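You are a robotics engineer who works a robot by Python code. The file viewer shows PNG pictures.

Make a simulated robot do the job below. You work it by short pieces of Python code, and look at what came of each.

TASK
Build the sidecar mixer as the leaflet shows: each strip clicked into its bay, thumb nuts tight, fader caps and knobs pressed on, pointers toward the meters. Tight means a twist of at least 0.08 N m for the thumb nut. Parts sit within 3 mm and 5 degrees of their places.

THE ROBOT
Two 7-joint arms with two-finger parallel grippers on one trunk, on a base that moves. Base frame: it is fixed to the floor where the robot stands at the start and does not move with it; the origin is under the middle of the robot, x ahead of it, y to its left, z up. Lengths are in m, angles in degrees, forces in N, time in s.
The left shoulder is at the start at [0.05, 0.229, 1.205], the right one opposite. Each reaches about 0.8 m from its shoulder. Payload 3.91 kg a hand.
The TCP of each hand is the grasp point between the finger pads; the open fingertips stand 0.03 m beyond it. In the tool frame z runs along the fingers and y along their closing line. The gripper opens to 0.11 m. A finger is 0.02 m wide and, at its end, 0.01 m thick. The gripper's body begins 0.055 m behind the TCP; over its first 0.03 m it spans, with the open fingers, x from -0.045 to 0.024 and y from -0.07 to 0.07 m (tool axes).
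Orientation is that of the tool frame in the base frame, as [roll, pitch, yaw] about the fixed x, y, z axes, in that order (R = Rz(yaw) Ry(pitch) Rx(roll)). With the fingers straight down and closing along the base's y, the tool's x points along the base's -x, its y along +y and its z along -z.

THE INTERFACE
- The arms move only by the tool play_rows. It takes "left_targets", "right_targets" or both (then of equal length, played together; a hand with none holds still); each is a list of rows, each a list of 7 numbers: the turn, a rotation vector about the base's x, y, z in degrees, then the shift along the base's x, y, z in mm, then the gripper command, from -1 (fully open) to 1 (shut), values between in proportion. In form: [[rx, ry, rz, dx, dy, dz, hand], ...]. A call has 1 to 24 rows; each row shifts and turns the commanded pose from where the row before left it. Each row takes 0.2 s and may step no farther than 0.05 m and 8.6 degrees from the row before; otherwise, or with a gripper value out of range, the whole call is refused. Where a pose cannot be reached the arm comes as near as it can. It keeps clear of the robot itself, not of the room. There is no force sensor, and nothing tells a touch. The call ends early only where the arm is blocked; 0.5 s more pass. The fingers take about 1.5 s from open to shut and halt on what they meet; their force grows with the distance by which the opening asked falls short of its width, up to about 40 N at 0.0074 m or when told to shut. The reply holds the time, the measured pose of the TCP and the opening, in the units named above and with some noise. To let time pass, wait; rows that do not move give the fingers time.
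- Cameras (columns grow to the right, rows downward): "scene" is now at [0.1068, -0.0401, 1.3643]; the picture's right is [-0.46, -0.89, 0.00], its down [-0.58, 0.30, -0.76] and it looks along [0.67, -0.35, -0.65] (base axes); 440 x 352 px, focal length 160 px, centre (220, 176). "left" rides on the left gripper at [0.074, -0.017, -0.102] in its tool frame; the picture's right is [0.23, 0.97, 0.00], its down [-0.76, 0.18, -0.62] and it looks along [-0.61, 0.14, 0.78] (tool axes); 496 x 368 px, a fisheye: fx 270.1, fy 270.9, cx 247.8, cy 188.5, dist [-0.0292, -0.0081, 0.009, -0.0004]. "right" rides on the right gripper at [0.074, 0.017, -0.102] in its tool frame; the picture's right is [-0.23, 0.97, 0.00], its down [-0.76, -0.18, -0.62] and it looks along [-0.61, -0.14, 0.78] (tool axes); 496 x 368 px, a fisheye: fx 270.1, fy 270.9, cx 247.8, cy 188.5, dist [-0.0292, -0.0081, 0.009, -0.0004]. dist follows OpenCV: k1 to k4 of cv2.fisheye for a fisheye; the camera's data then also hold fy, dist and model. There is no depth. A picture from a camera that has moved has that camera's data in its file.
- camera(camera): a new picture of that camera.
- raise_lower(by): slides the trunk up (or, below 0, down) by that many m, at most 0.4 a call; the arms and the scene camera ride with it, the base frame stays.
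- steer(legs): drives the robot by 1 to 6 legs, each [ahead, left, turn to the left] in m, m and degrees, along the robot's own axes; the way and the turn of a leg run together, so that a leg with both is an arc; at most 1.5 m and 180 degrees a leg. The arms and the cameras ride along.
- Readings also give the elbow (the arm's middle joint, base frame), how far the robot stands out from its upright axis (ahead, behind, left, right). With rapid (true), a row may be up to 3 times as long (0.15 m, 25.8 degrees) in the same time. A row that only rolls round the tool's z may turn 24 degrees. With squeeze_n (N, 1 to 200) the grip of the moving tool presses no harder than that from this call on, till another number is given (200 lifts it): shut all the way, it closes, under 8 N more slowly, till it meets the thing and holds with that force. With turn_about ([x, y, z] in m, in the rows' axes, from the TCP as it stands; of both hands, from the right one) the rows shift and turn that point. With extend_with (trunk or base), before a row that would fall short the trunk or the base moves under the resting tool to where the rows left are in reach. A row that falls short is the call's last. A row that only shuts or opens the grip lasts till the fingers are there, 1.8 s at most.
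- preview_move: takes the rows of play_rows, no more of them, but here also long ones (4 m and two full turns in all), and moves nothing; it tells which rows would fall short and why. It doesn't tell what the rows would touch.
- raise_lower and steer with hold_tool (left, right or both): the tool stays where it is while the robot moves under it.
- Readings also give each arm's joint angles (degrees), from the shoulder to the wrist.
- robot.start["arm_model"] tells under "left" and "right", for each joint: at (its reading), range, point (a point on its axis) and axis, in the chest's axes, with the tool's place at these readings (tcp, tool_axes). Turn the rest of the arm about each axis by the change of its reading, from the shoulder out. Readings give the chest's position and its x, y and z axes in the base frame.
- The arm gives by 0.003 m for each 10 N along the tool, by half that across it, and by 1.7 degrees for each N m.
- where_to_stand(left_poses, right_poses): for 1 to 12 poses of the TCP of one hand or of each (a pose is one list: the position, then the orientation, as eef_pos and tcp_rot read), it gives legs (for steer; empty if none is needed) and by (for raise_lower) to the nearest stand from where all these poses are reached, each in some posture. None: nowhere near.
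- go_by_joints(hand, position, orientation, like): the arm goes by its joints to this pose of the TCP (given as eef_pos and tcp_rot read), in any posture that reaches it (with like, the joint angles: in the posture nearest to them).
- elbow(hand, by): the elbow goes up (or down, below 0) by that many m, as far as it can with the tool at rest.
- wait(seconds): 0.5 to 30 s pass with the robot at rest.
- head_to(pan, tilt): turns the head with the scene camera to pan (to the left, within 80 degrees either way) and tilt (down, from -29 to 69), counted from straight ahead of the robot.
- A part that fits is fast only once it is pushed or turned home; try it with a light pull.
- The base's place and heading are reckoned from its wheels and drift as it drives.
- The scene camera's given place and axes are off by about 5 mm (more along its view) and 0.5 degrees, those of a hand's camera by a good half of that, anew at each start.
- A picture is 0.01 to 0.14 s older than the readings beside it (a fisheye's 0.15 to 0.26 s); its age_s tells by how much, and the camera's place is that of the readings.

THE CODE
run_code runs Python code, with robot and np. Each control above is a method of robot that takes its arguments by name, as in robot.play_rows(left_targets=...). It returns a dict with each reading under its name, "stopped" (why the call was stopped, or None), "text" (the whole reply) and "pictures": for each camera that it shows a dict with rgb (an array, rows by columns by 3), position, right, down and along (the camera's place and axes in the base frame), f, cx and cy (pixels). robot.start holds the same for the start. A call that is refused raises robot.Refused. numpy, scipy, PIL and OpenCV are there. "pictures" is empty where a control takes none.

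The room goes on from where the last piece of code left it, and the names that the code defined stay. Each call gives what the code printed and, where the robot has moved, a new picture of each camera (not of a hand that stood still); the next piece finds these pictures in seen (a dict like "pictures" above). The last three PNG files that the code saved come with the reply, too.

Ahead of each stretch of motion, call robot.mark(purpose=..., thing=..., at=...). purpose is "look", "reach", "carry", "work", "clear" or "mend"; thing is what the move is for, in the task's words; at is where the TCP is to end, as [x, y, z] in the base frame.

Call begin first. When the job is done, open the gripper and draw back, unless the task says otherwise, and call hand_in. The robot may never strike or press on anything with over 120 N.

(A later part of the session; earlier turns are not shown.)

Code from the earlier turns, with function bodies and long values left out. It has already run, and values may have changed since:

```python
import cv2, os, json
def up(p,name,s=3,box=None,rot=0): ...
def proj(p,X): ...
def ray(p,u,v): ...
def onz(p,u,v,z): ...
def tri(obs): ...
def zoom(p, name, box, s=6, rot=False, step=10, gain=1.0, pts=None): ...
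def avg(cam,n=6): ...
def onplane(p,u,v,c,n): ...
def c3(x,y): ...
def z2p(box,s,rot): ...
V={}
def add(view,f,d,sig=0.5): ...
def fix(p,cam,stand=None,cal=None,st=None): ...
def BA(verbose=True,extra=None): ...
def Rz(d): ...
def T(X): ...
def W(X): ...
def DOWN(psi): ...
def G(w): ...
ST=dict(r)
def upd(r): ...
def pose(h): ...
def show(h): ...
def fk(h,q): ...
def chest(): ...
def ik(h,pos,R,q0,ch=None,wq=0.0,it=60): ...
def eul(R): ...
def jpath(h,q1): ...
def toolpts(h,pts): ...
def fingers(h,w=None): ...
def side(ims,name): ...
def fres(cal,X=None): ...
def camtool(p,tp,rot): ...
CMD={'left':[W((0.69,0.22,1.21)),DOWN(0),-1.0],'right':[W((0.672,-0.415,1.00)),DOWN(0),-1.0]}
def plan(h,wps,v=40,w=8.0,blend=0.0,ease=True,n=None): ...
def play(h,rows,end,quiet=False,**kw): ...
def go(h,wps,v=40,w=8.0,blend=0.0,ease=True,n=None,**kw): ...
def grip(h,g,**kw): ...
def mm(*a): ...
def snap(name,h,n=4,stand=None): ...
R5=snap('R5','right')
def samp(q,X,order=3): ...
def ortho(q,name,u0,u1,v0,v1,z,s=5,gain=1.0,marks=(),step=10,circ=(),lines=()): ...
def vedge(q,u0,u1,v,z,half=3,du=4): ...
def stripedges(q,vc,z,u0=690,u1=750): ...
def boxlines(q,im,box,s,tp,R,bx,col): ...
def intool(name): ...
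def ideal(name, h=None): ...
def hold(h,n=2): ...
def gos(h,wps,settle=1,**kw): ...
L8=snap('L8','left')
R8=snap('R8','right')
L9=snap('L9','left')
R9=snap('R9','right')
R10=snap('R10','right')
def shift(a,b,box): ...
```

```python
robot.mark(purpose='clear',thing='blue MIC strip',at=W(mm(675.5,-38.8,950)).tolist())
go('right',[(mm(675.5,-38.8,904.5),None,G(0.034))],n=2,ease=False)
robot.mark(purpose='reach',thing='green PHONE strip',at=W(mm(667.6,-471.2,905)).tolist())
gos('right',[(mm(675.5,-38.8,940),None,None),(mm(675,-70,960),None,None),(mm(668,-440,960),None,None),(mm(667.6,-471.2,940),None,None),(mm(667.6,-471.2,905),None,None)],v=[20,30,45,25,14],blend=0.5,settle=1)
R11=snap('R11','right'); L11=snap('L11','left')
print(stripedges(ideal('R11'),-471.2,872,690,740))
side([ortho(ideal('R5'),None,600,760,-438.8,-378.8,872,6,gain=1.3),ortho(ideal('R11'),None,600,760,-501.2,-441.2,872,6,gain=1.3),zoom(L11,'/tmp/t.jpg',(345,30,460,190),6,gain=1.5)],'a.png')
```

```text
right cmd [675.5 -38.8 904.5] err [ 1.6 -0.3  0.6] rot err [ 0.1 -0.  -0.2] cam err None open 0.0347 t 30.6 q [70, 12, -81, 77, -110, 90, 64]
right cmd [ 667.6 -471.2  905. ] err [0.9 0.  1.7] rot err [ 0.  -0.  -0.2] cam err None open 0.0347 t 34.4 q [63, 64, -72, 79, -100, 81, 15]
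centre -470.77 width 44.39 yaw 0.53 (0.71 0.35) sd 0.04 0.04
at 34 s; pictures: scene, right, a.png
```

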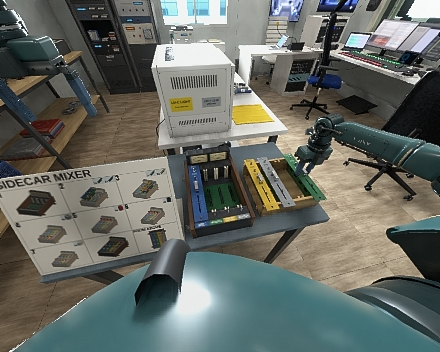

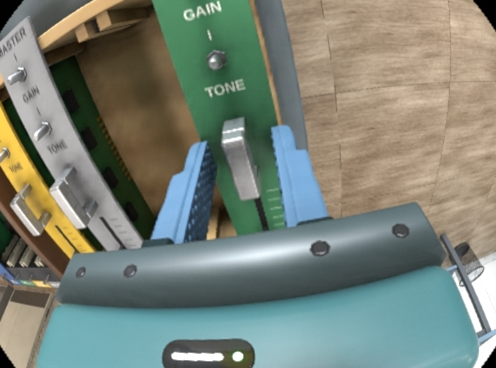

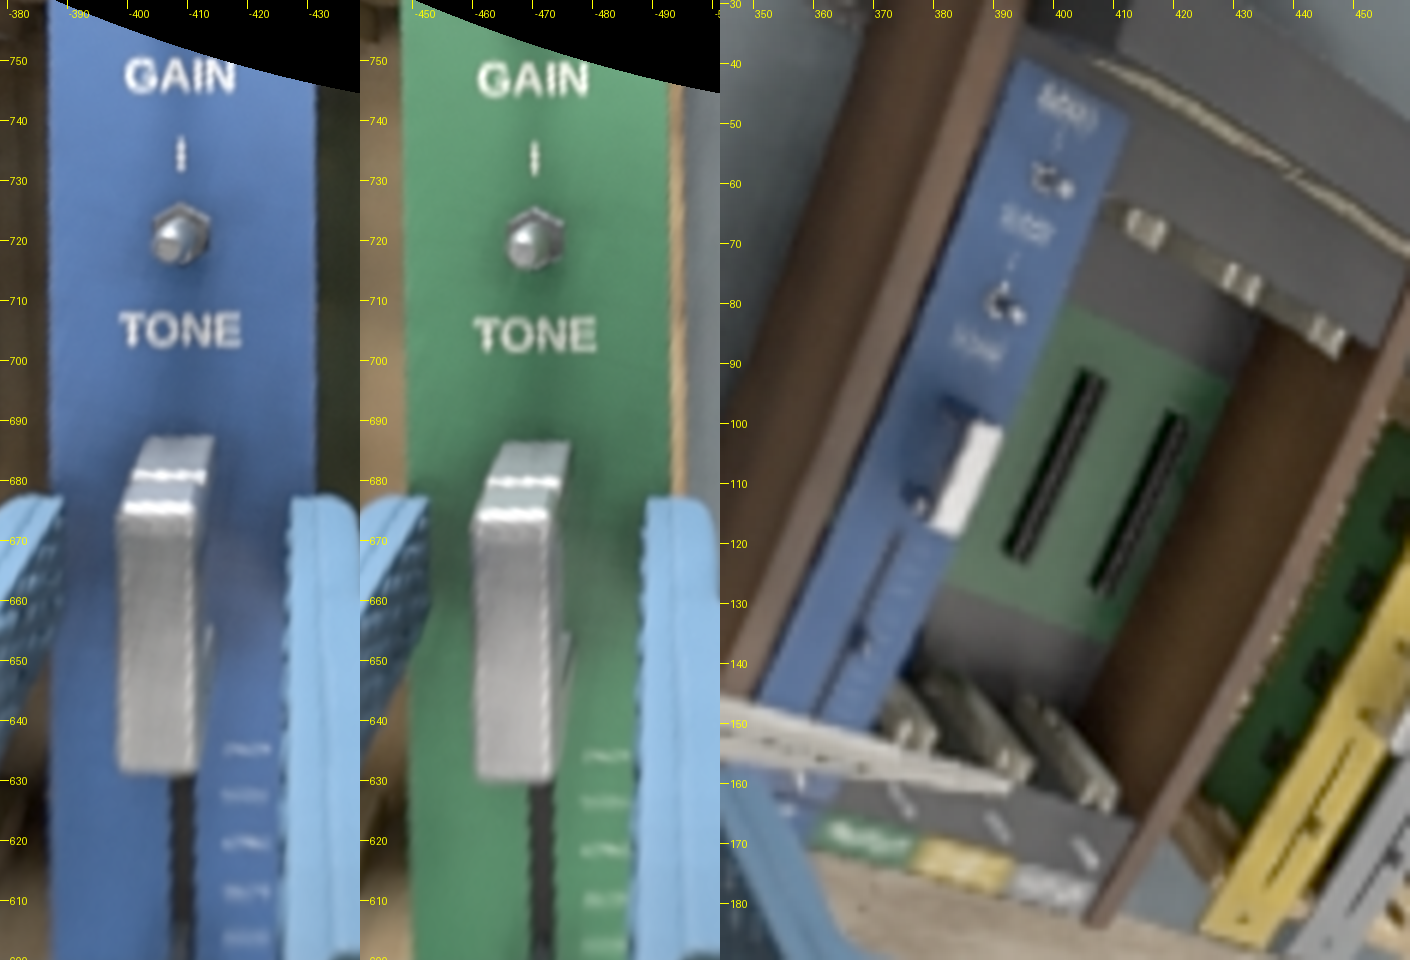

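```python
robot.mark(purpose='carry',thing='green PHONE strip',at=W(mm(675.8,-84.9,905)).tolist())
grip('right',1.0)
R12=snap('R12','right')
print(stripedges(ideal('R12'),-471.2,872,690,740),'other strip shift',shift(R11,R12,(10,40,70,150)),'own',shift(R11,R12,(185,5,255,105)))
gos('right',[(mm(667.6,-471.2,990),None,None),(mm(668,-455,1020),None,None),(mm(676,-115,1020),None,None),(mm(675.9,-84.9,1003),None,None),(mm(675.9,-84.9,980),None,None)],v=[22,25,45,25,12],blend=0.5,settle=1)
R13=snap('R13','right'); L13=snap('L13','left')
print(stripedges(ideal('R13'),-84.9,947,690,740))
def checkL(name,vc,z):
    q=fix(*V[name]); pts=[W(mm(u,vc+dv,z)) for u,dv in((805,22.6),(805,-22.6),(544.5,22.6),(544.5,-22.6),(556.2,0))]+[W(mm(775.9,vc,z-65)),W(mm(574.3,vc,z-65))]
    return zoom(q,'/tmp/t.jpg',(350,35,496,205),7,gain=1.4,pts=pts)
side([ortho(ideal('R7'),None,609,769,-68.6,-8.6,952,6,gain=1.5),ortho(ideal('R13'),None,608.3,768.3,-114.9,-54.9,947,6,gain=1.5)],'a.png')
checkL('L13',-84.9,948).save('b.png')
```

```text
right cmd [ 667.6 -471.2  905. ] err [ 0.8 -0.2  1.8] rot err [ 0.   0.  -0.2] cam err None open 0.0117 t 35.2 q [63, 64, -72, 80, -100, 81, 15]
centre -470.85 width 45.11 yaw 0.36 (0.50 0.23) sd 0.05 0.03 other strip shift (array([-1.73,  1.04], dtype=float32), 0.997) own (array([0.45, 0.57], dtype=float32), 0.957)
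right cmd [675.9 -84.9 980. ] err [ 0.3  0.3 -2.2] rot err [ 0.  -0.  -0.2] cam err None open 0.0116 t 39.1 q [76, 20, -77, 87, -104, 97, 64]
centre -84.26 width 45.77 yaw -0.29 (-0.19 -0.39) sd 0.45 0.08
at 39 s; pictures: scene, right, a.png, b.png
```

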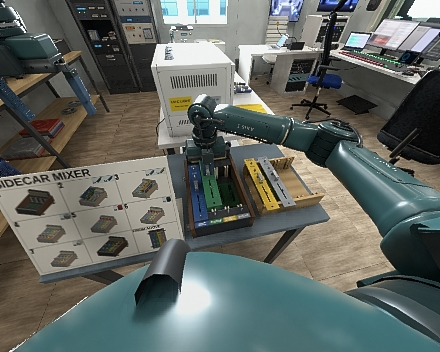

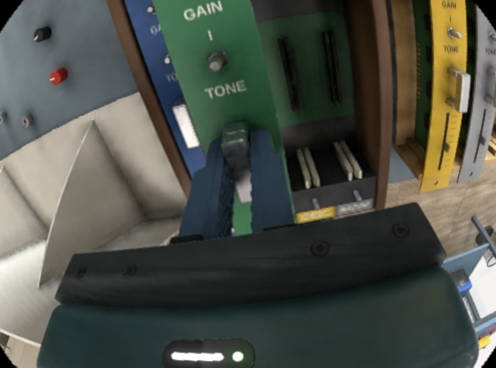

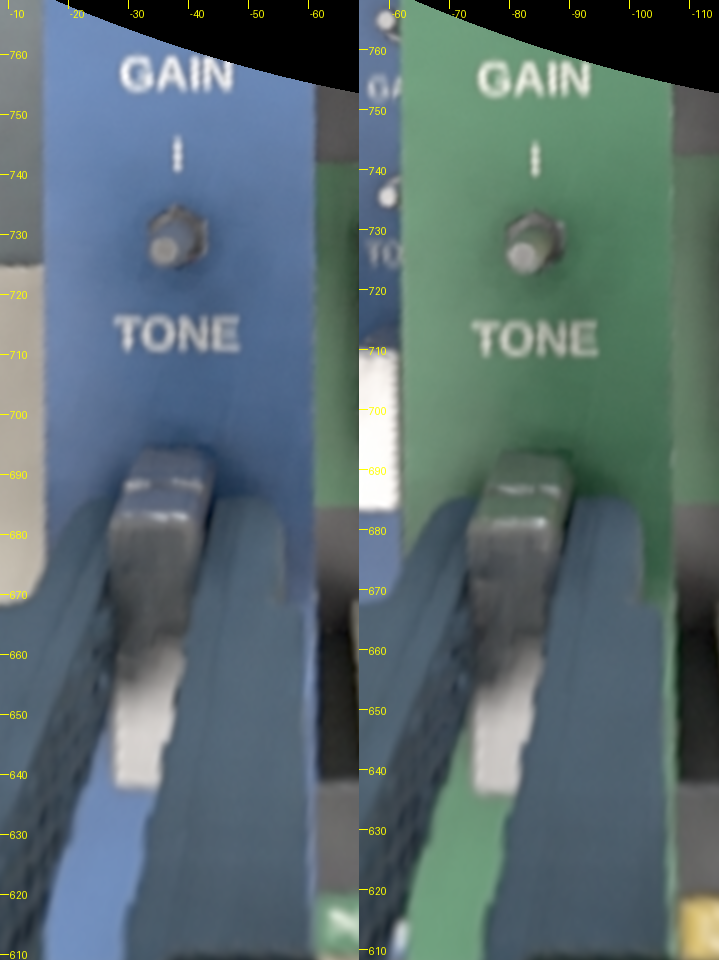

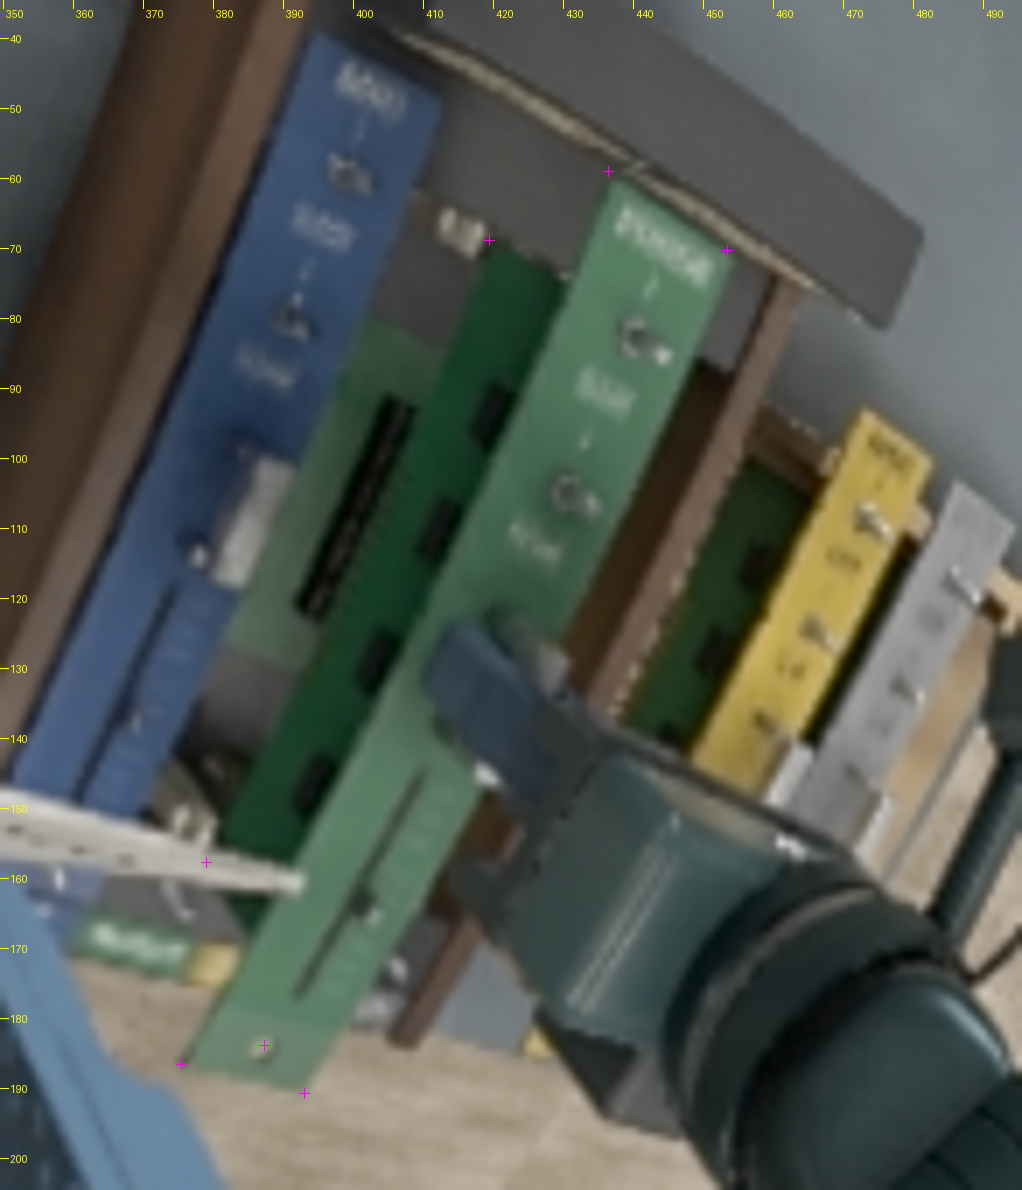

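```python
def zerr(h): return (pose(h)[0][2]-CMD[h][0][2])*1e3
def seat(u,v,name):
    gos('right',[(mm(u,v,957),None,None)],v=7,settle=0)
    if zerr('right')>3.5: print('resistance'); return False
    gos('right',[(mm(u,v,916),None,None)],v=11,settle=0)
    if zerr('right')>3.5: print('resistance'); return False
    robot.mark(purpose='work',thing='click %s into its bay'%name,at=W(mm(u,v,904)).tolist())
    gos('right',[(mm(u,v,894),None,None)],v=5,settle=2,ease=False)
    a=snap('Rp','right')
    gos('right',[(mm(u,v,906.8),None,None)],v=8,settle=3,ease=False)
    b=snap('Rq','right')
    print('pull: shift of background',shift(a,b,(385,30,470,145)),shift(a,b,(0,60,90,150)))
    return True
print(seat(676.2,-85.0,'green PHONE strip'))
L14=snap('L14','left'); checkL('L14',-85,872).save('b.png')
zoom(V['Rq'][0],'a.png',(0,0,496,250),3,gain=1.5,step=20)
```

```text
right cmd [676.2 -85.  957. ] err [-0.2  0.4 -1.3] rot err [ 0.1 -0.  -0.1] cam err None open 0.0116 t 40.5 q [74, 20, -79, 86, -105, 94, 64]
right cmd [676.2 -85.  916. ] err [-0.4 -1.1  0.2] rot err [-0.  -0.1 -0.1] cam err None open 0.0116 t 42.4 q [71, 20, -81, 84, -108, 90, 63]
right cmd [676.2 -85.  894. ] err [ 0.1  0.2 11.5] rot err [ 0.1 -0.1 -0. ] cam err None open 0.0116 t 43.9 q [70, 20, -81, 83, -109, 89, 62]
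right cmd [676.2 -85.  906.8] err [-0.   0.1 -1.3] rot err [ 0.1 -0.1 -0. ] cam err None open 0.0116 t 45.0 q [70, 20, -81, 83, -109, 89, 62]
pull: shift of background (array([-0.01,  0.02], dtype=float32), 0.999) (array([ 0.01, -0.  ], dtype=float32), 0.998)
True
at 45 s; pictures: scene, right, b.png, a.png
```

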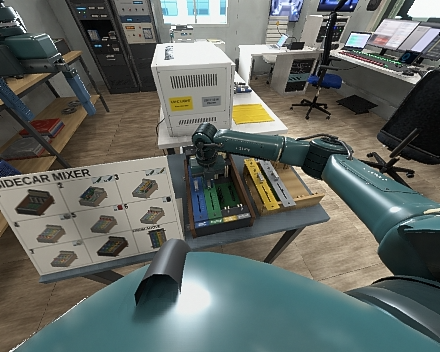

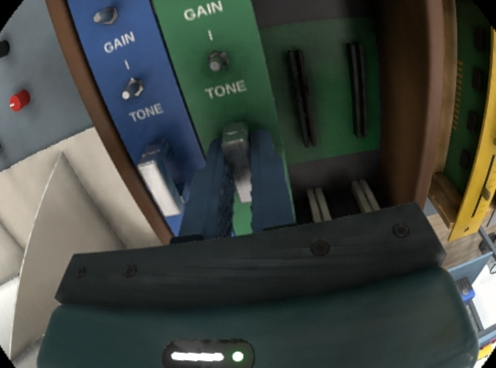

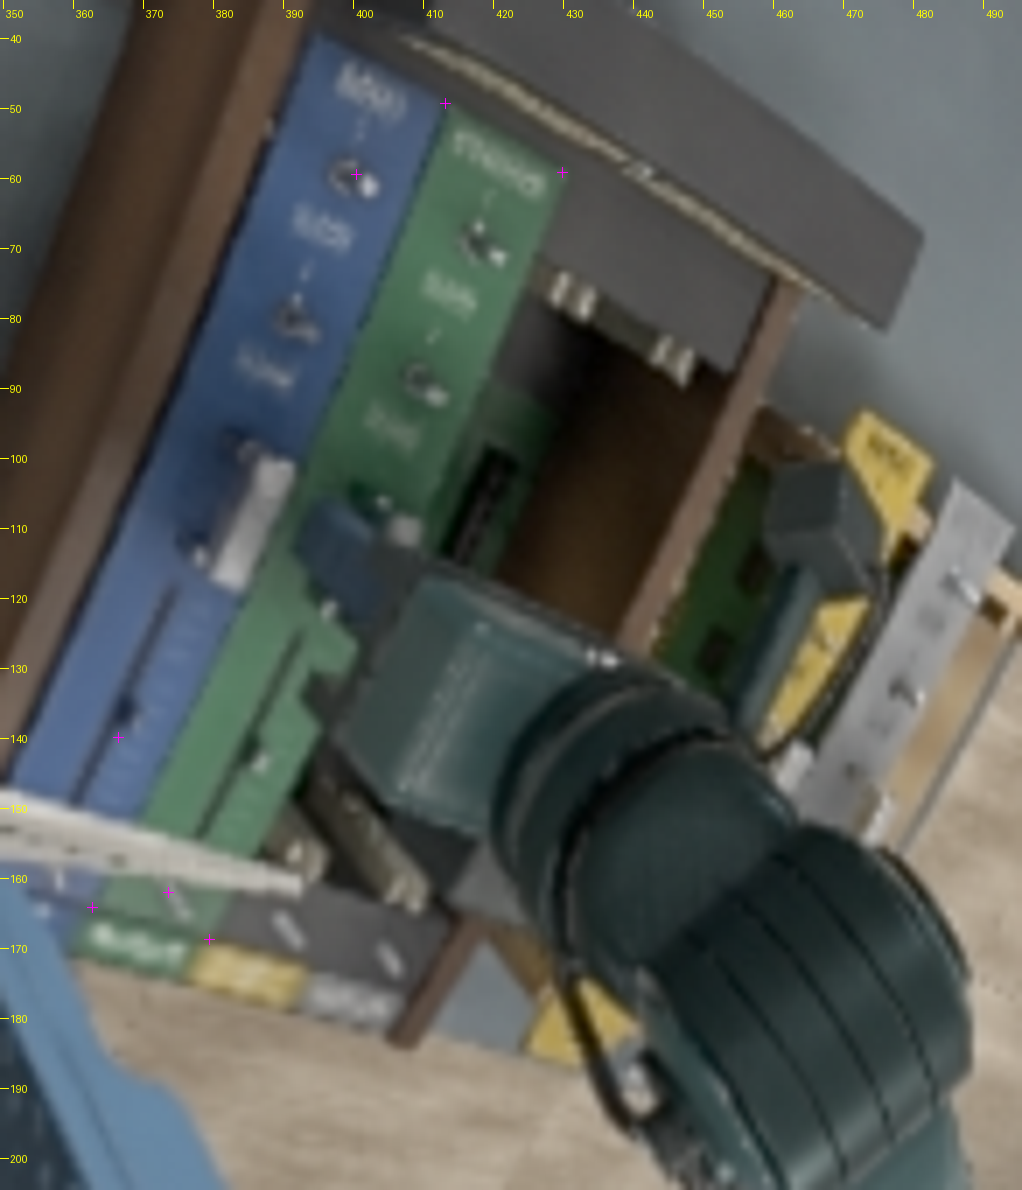

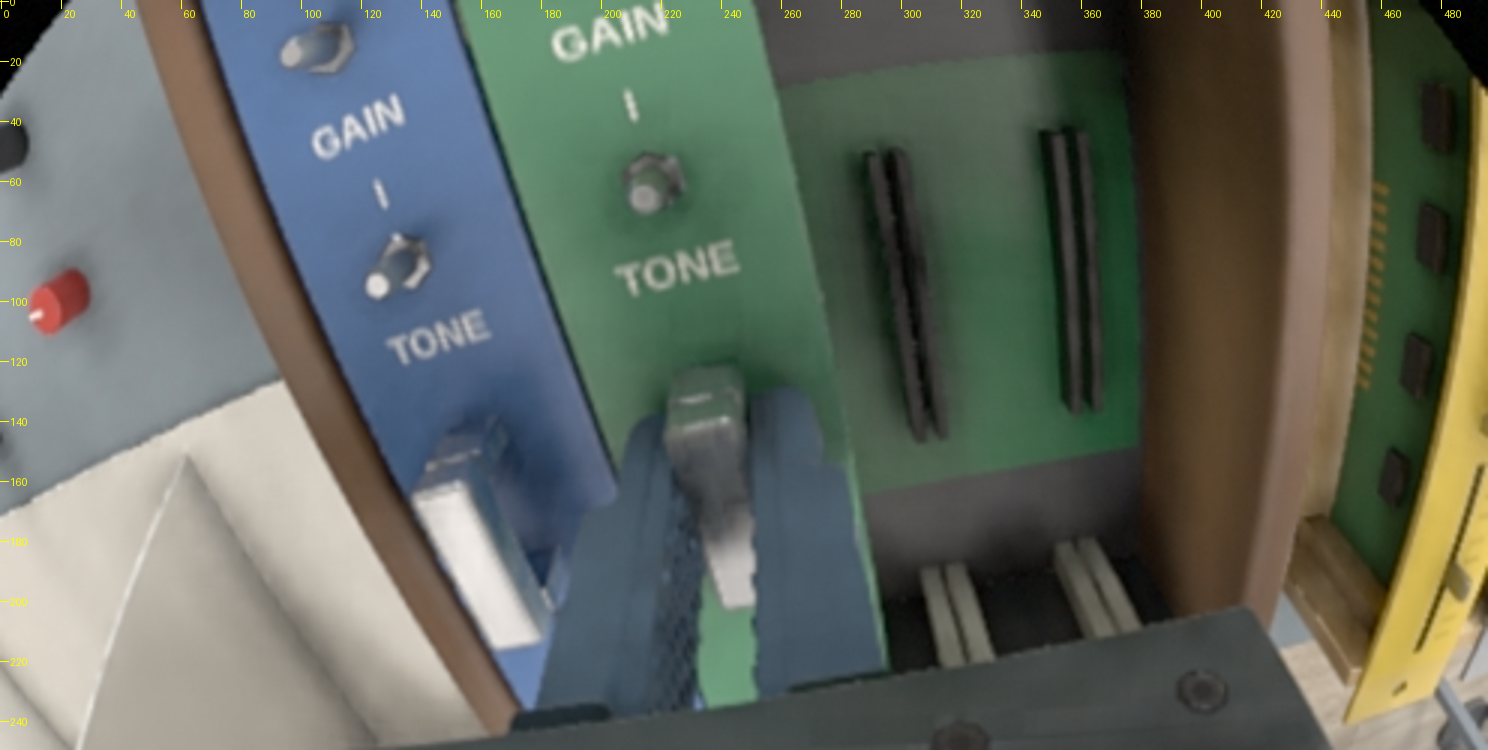

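```python
def fetch(name,up_,vp,ub,vb,prev):
    u0,v0,_=T(CMD['right'][0])*1e3
    robot.mark(purpose='clear',thing=prev,at=W(mm(u0,v0,950)).tolist())
    go('right',[(mm(u0,v0,904.8),None,G(0.034))],n=2,ease=False)
    robot.mark(purpose='reach',thing=name,at=W(mm(up_,vp,905)).tolist())
    gos('right',[(mm(u0,v0,938),None,None),(mm(u0,v0-25,955),None,None),(mm(up_,vp+25,955),None,None),(mm(up_,vp,938),None,None),(mm(up_,vp,905),None,None)],v=[20,30,45,25,14],blend=0.5,settle=0)
    a=snap('Ra','right',2)
    s=shift(R5,a,(212,105,262,205)); print('handle against the first pick',s)
    if s[1]<0.6 or np.abs(s[0]).max()>6: return False
    robot.mark(purpose='carry',thing=name,at=W(mm(ub,vb,905)).tolist())
    grip('right',1.0)
    if not 0.009<ST['right_opening']<0.014: return False
    gos('right',[(mm(up_,vp,990),None,None),(mm(up_,vp+16,1018),None,None),(mm(ub,vb-28,1018),None,None),(mm(ub,vb,1003),None,None),(mm(ub,vb,980),None,None)],v=[22,25,45,25,12],blend=0.5,settle=0)
    b=snap('Rb','right'); snap('Lb','left')
    side([ortho(ideal('R7'),None,609,769,-68.6,-8.6,952,6,gain=1.5),ortho(ideal('Rb'),None,ub-67.6,ub+92.4,vb-30,vb+30,947,6,gain=1.5)],'a.png')
    checkL('Lb',vb,949).save('b.png')
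    return True
print(fetch('yellow DISC strip',666.8,-285.0,675.8,-131.0,'green PHONE strip'))
```

```text
right cmd [676.2 -85.  904.8] err [-0.9  0.9 -0.1] rot err [ 0.1 -0.1 -0. ] cam err None open 0.0347 t 45.7 q [70, 20, -81, 84, -109, 89, 63]
right cmd [ 666.8 -285.   905. ] err [ 0.1  0.6 -0.4] rot err [ 0.1 -0.1 -0. ] cam err None open 0.0347 t 48.2 q [66, 50, -77, 94, -105, 86, 44]
handle against the first pick (array([1.  , 0.14], dtype=float32), 0.849)
right cmd [ 666.8 -285.   905. ] err [ 0.   0.4 -0.4] rot err [-0.  -0.1 -0. ] cam err None open 0.0117 t 49.0 q [66, 50, -77, 94, -106, 86, 44]
right cmd [ 675.8 -131.   980. ] err [-1.1  2.1 -0.3] rot err [-0.  -0.1 -0. ] cam err None open 0.0116 t 51.7 q [76, 28, -77, 91, -103, 96, 61]
True
at 52 s; pictures: scene, right, a.png, b.png
```

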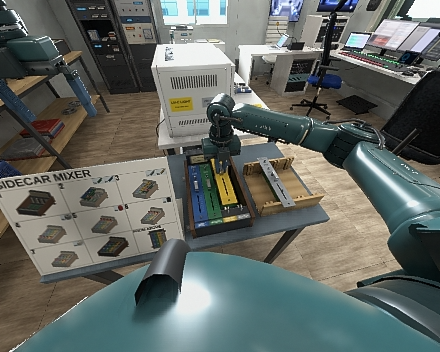

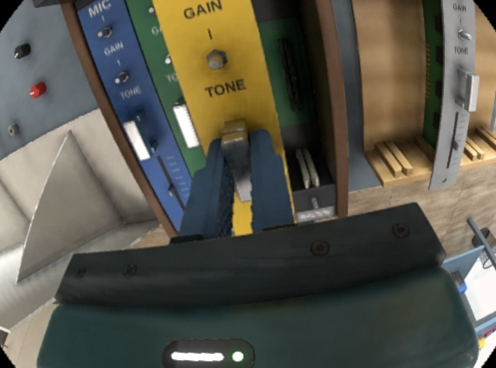

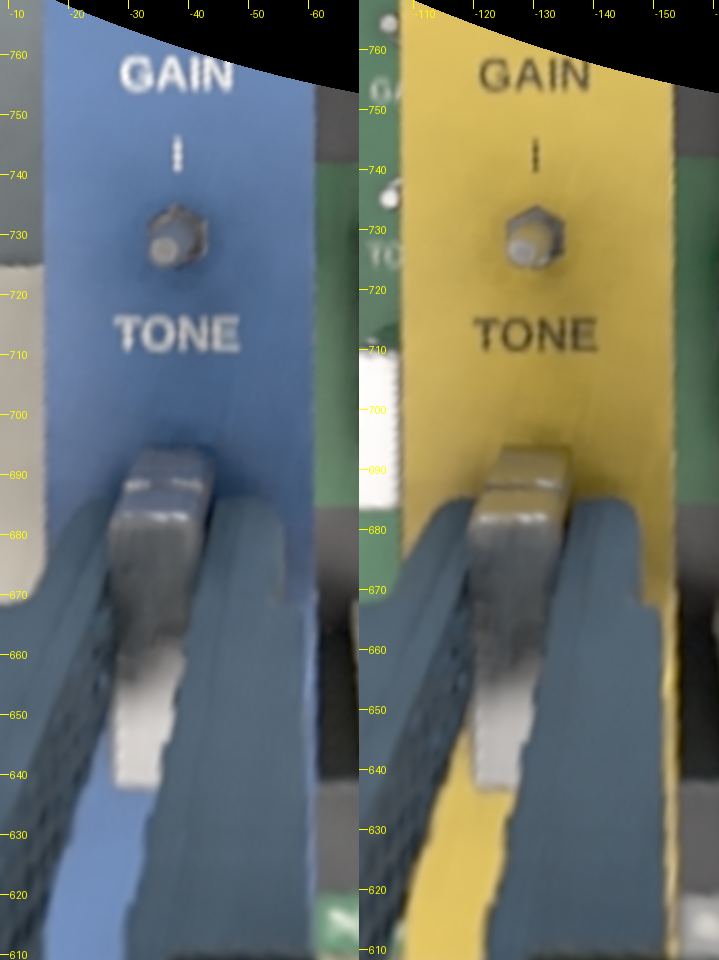

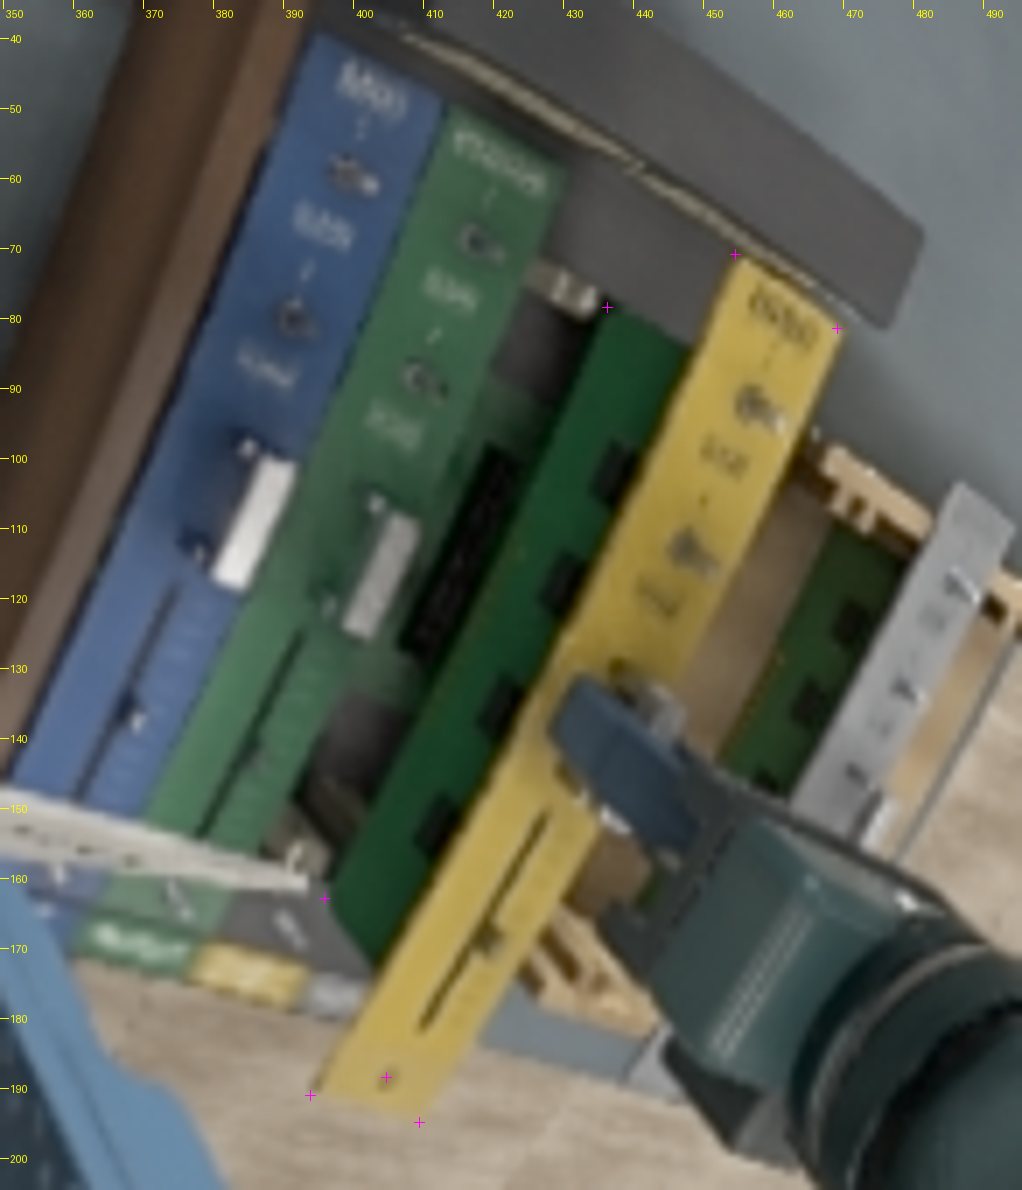

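```python
def seat(u,v,name):
    gos('right',[(mm(u,v,957),None,None)],v=7,settle=0)
    if zerr('right')>3.8: print('resistance'); return False
    gos('right',[(mm(u,v,916),None,None)],v=11,settle=0)
    if zerr('right')>3.8: print('resistance'); return False
    robot.mark(purpose='work',thing='click %s into its bay'%name,at=W(mm(u,v,904)).tolist())
    gos('right',[(mm(u,v,894),None,None)],v=5,settle=2,ease=False)
    a=snap('Rp','right'); z=T(pose('right')[0])[2]*1e3
    gos('right',[(mm(u,v,907.5),None,None)],v=8,settle=3,ease=False)
    b=snap('Rq','right')
    s=shift(a,b,(0,60,90,150)); print('pull: shift of background',shift(a,b,(385,30,470,145)),s)
    return z<907.5 and np.abs(s[0]).max()<0.7
ok=seat(675.7,-131.0,'yellow DISC strip'); print(ok)
Ry=V['Rq']
if ok: print(fetch('grey MASTER strip',667.0,-347.1,675.7,-177.0,'yellow DISC strip'))
```

```text
right cmd [ 675.7 -131.   957. ] err [ 0.2  0.5 -1.2] rot err [-0.  -0.1 -0. ] cam err None open 0.0116 t 53.2 q [73, 28, -78, 90, -105, 94, 61]
right cmd [ 675.7 -131.   916. ] err [0.5 0.9 0.2] rot err [-0.2  0.1  0.2] cam err None open 0.0116 t 54.5 q [70, 27, -80, 88, -108, 90, 59]
right cmd [ 675.7 -131.   894. ] err [ 1.8 -0.  11. ] rot err [-0.  -0.2  0.1] cam err None open 0.0116 t 56.0 q [69, 27, -81, 87, -109, 88, 59]
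right cmd [ 675.7 -131.   907.5] err [ 1.8 -0.  -2.5] rot err [-0.  -0.2  0.1] cam err None open 0.0116 t 57.1 q [69, 27, -81, 88, -109, 89, 59]
pull: shift of background (array([ 0.  , -0.16], dtype=float32), 0.997) (array([ 0.04, -0.02], dtype=float32), 0.998)
True
right cmd [ 675.7 -131.   904.8] err [-1.2  0.6  0.5] rot err [ 0.1 -0.2  0.2] cam err None open 0.0344 t 57.8 q [69, 27, -81, 88, -109, 89, 59]
right cmd [ 667.  -347.1  905. ] err [0.6 2.7 0.4] rot err [-0.  -0.2  0.1] cam err None open 0.0343 t 60.3 q [65, 56, -76, 92, -104, 84, 35]
handle against the first pick (array([3.02, 0.26], dtype=float32), 0.882)
right cmd [ 667.  -347.1  905. ] err [0.5 1.8 0.2] rot err [-0.1 -0.2  0.1] cam err None open 0.0118 t 61.1 q [65, 56, -76, 92, -104, 84, 35]
right cmd [ 675.7 -177.   980. ] err [-0.6  0.2 -0.8] rot err [-0.  -0.2  0.1] cam err None open 0.0117 t 64.2 q [76, 35, -77, 94, -101, 96, 57]
True
at 64 s; pictures: scene, right, a.png, b.png
```

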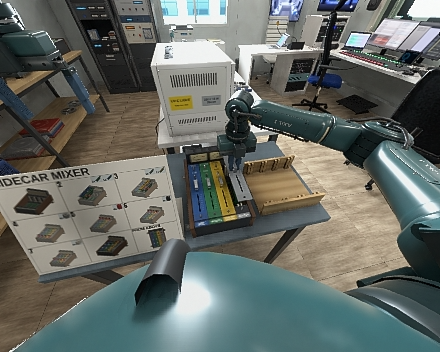

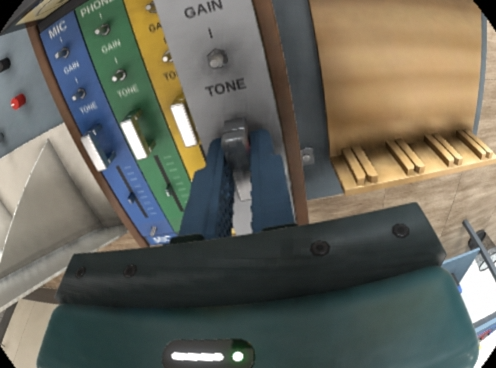

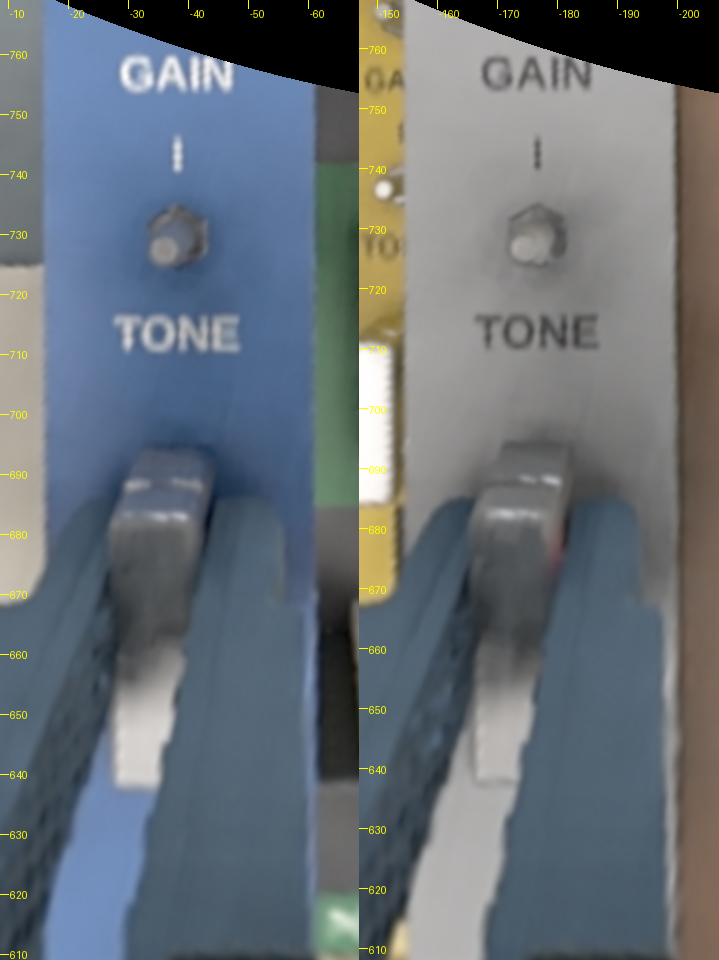

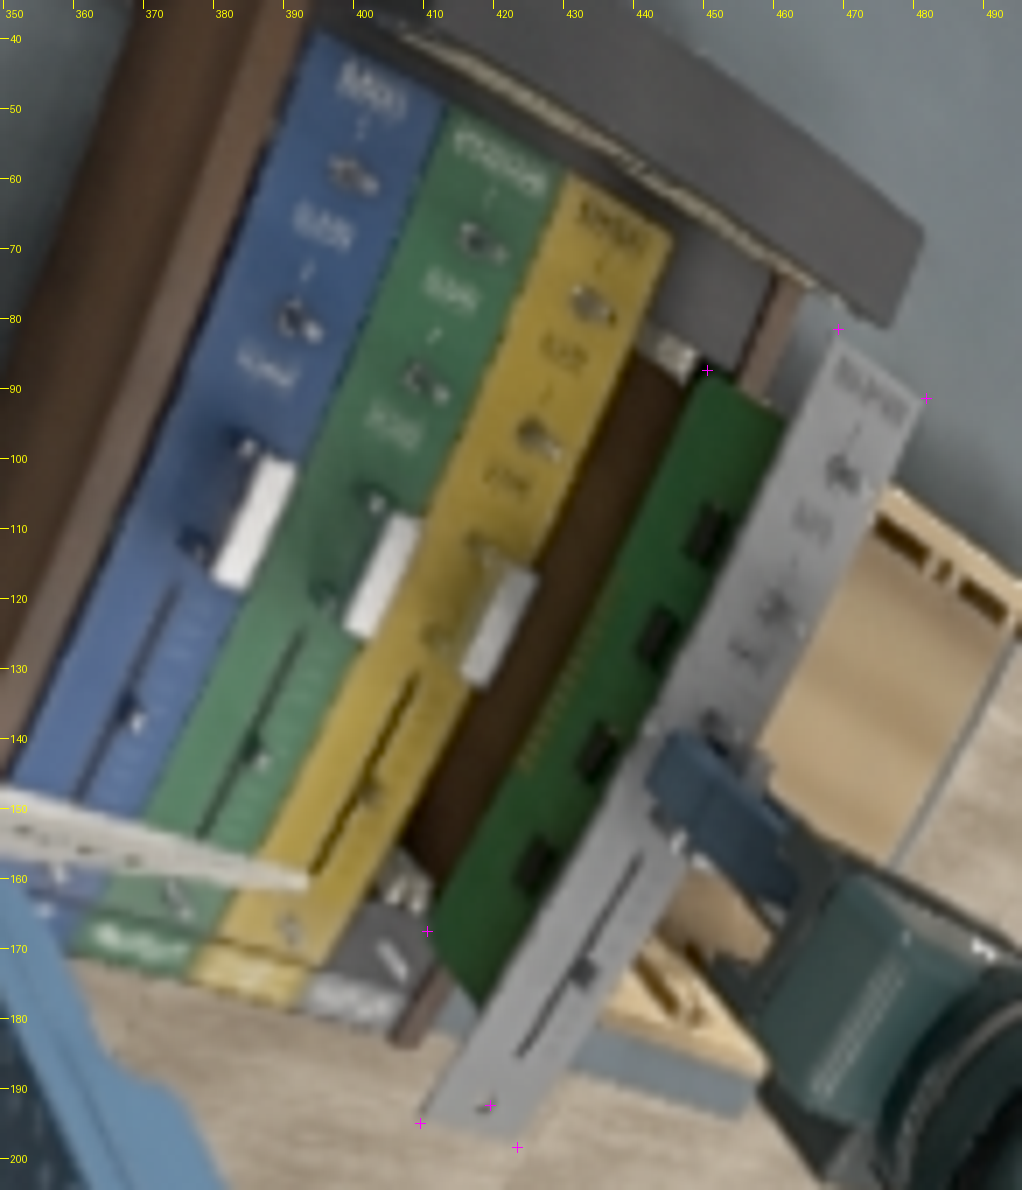

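```python
ok=seat(675.5,-177.1,'grey MASTER strip'); print(ok)
side([ortho(fix(*V['L3']),None,680,1020,-330,480,800,1.6,gain=1.2,step=50)],'a.png')
side([ortho(fix(*V['L4']),None,680,1020,-330,480,800,1.6,gain=1.2,step=50)],'b.png')
zoom(V['Rq'][0],'c.png',(0,0,496,250),3,gain=1.5,step=20)
```

```text
right cmd [ 675.5 -177.1  957. ] err [1.3 0.5 3.2] rot err [0.  0.4 0.1] cam err None open 0.0118 t 65.4 q [75, 35, -78, 93, -102, 94, 56]
right cmd [ 675.5 -177.1  916. ] err [ 8.6  1.7 31.2] rot err [-0.  -1.2 -0. ] cam err None open 0.0117 t 66.6 q [73, 34, -79, 91, -104, 91, 55]
resistance
False
at 67 s; pictures: scene, right, a.png, b.png, c.png
```

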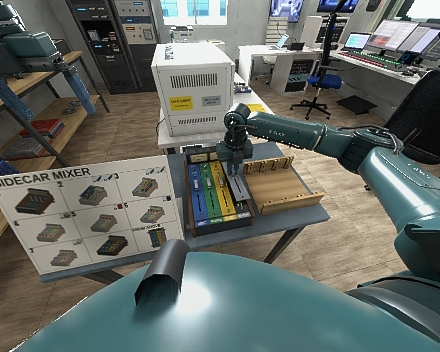

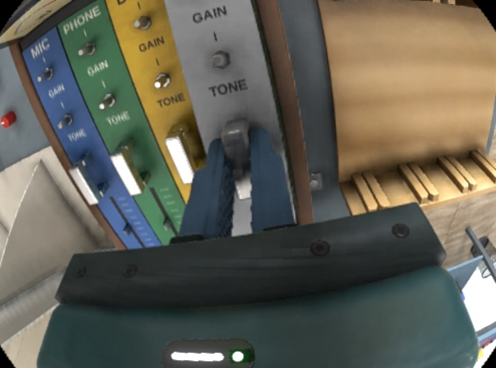

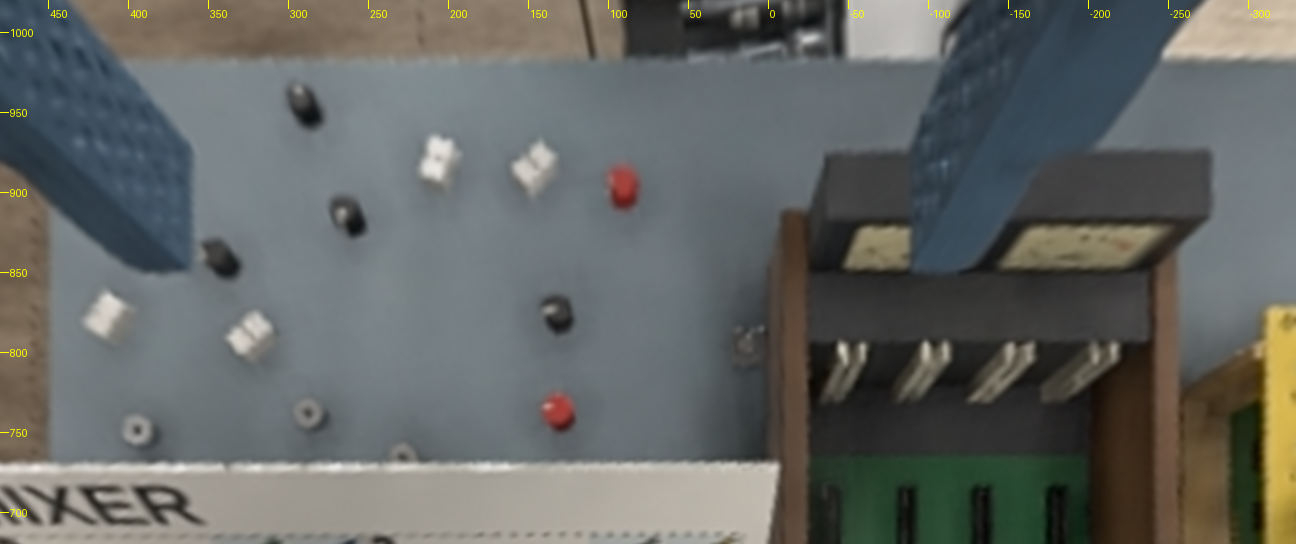

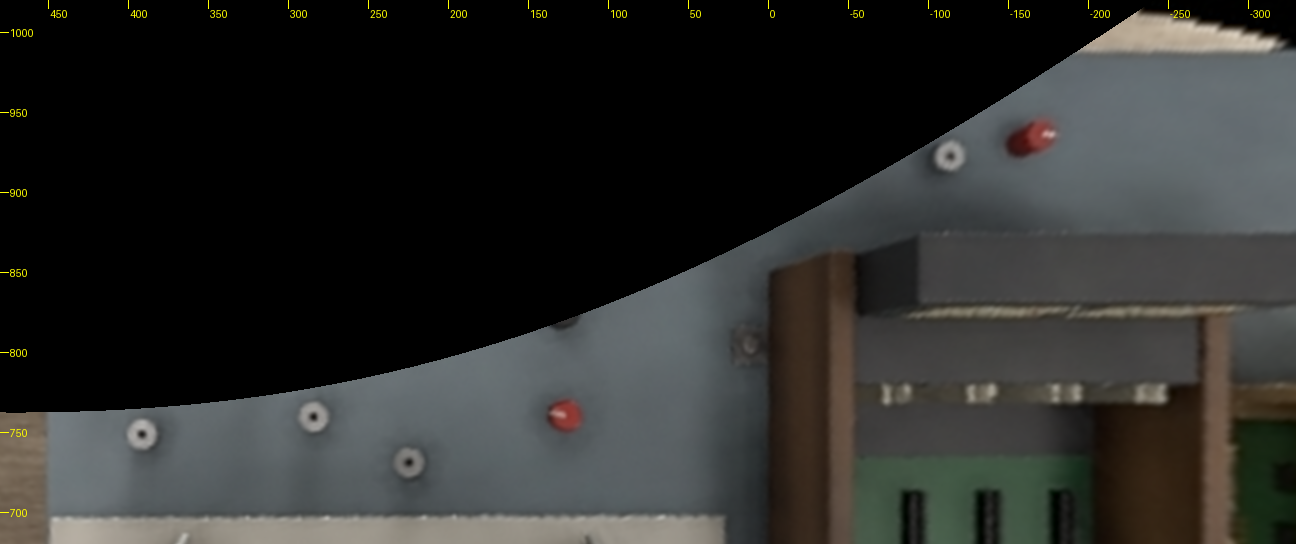

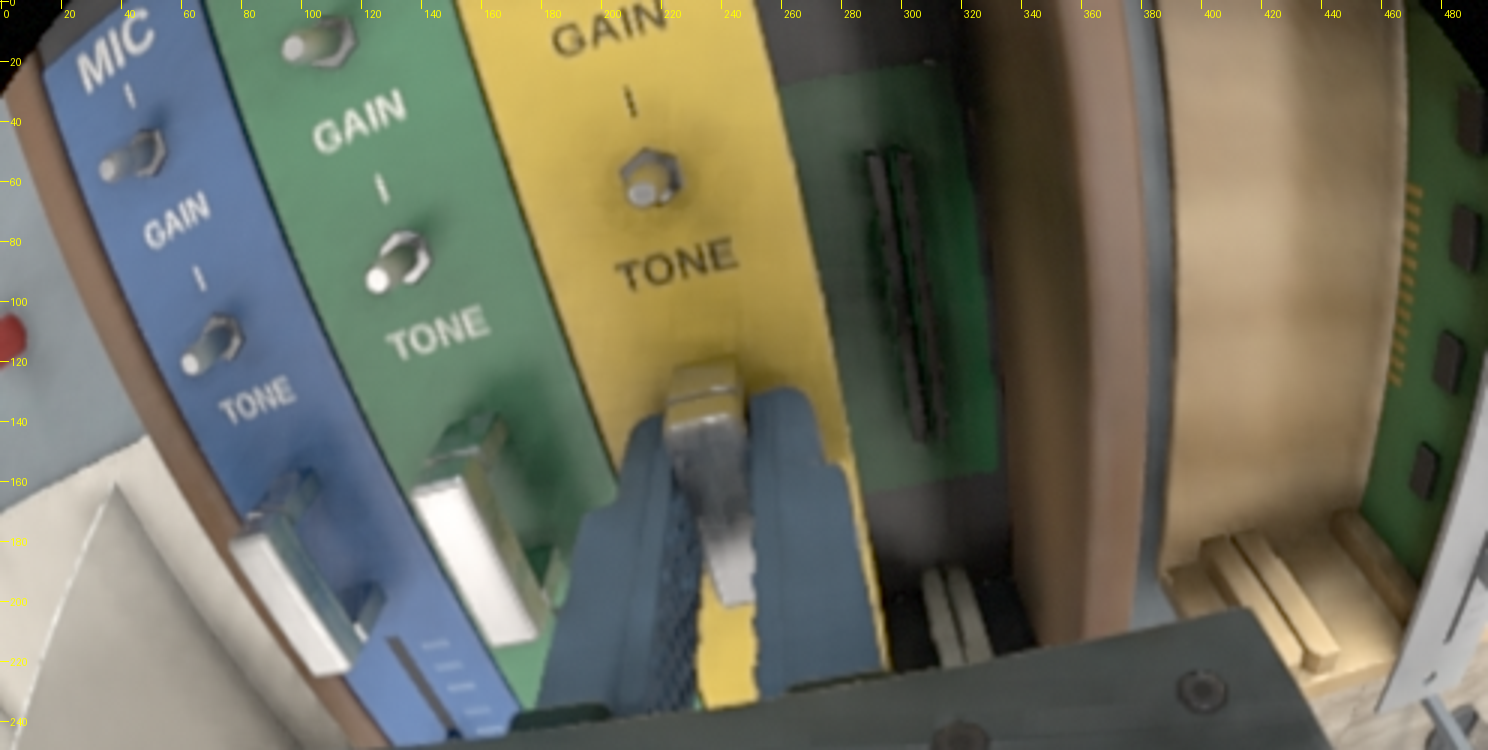

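```python
Lj=snap('Lj','left',3); Rj=snap('Rj','right',3); Sj=avg('scene',3)
robot.mark(purpose='mend',thing='grey MASTER strip caught at the mouth of its bay',at=W(mm(678,-177,950)).tolist())
gos('right',[(mm(678,-177.1,949),None,None)],v=14,settle=3)
Lk=snap('Lk','left',4); Rk=snap('Rk','right',4); Sk=avg('scene',4)
side([zoom(Lj,'/tmp/t.jpg',(380,60,496,205),7,gain=1.4),zoom(Lk,'/tmp/t.jpg',(380,60,496,205),7,gain=1.4)],'a.png')
side([zoom(Sj,'/tmp/t.jpg',(200,140,275,235),10,gain=1.4),zoom(Sk,'/tmp/t.jpg',(200,140,275,235),10,gain=1.4)],'b.png')
```

```text
right cmd [ 678.  -177.1  949. ] err [3.1 1.7 2.3] rot err [ 0.2 -1.5 -0. ] cam err None open 0.0118 t 68.1 q [74, 35, -78, 93, -104, 92, 56]
at 68 s; pictures: scene, right, a.png, b.png
```

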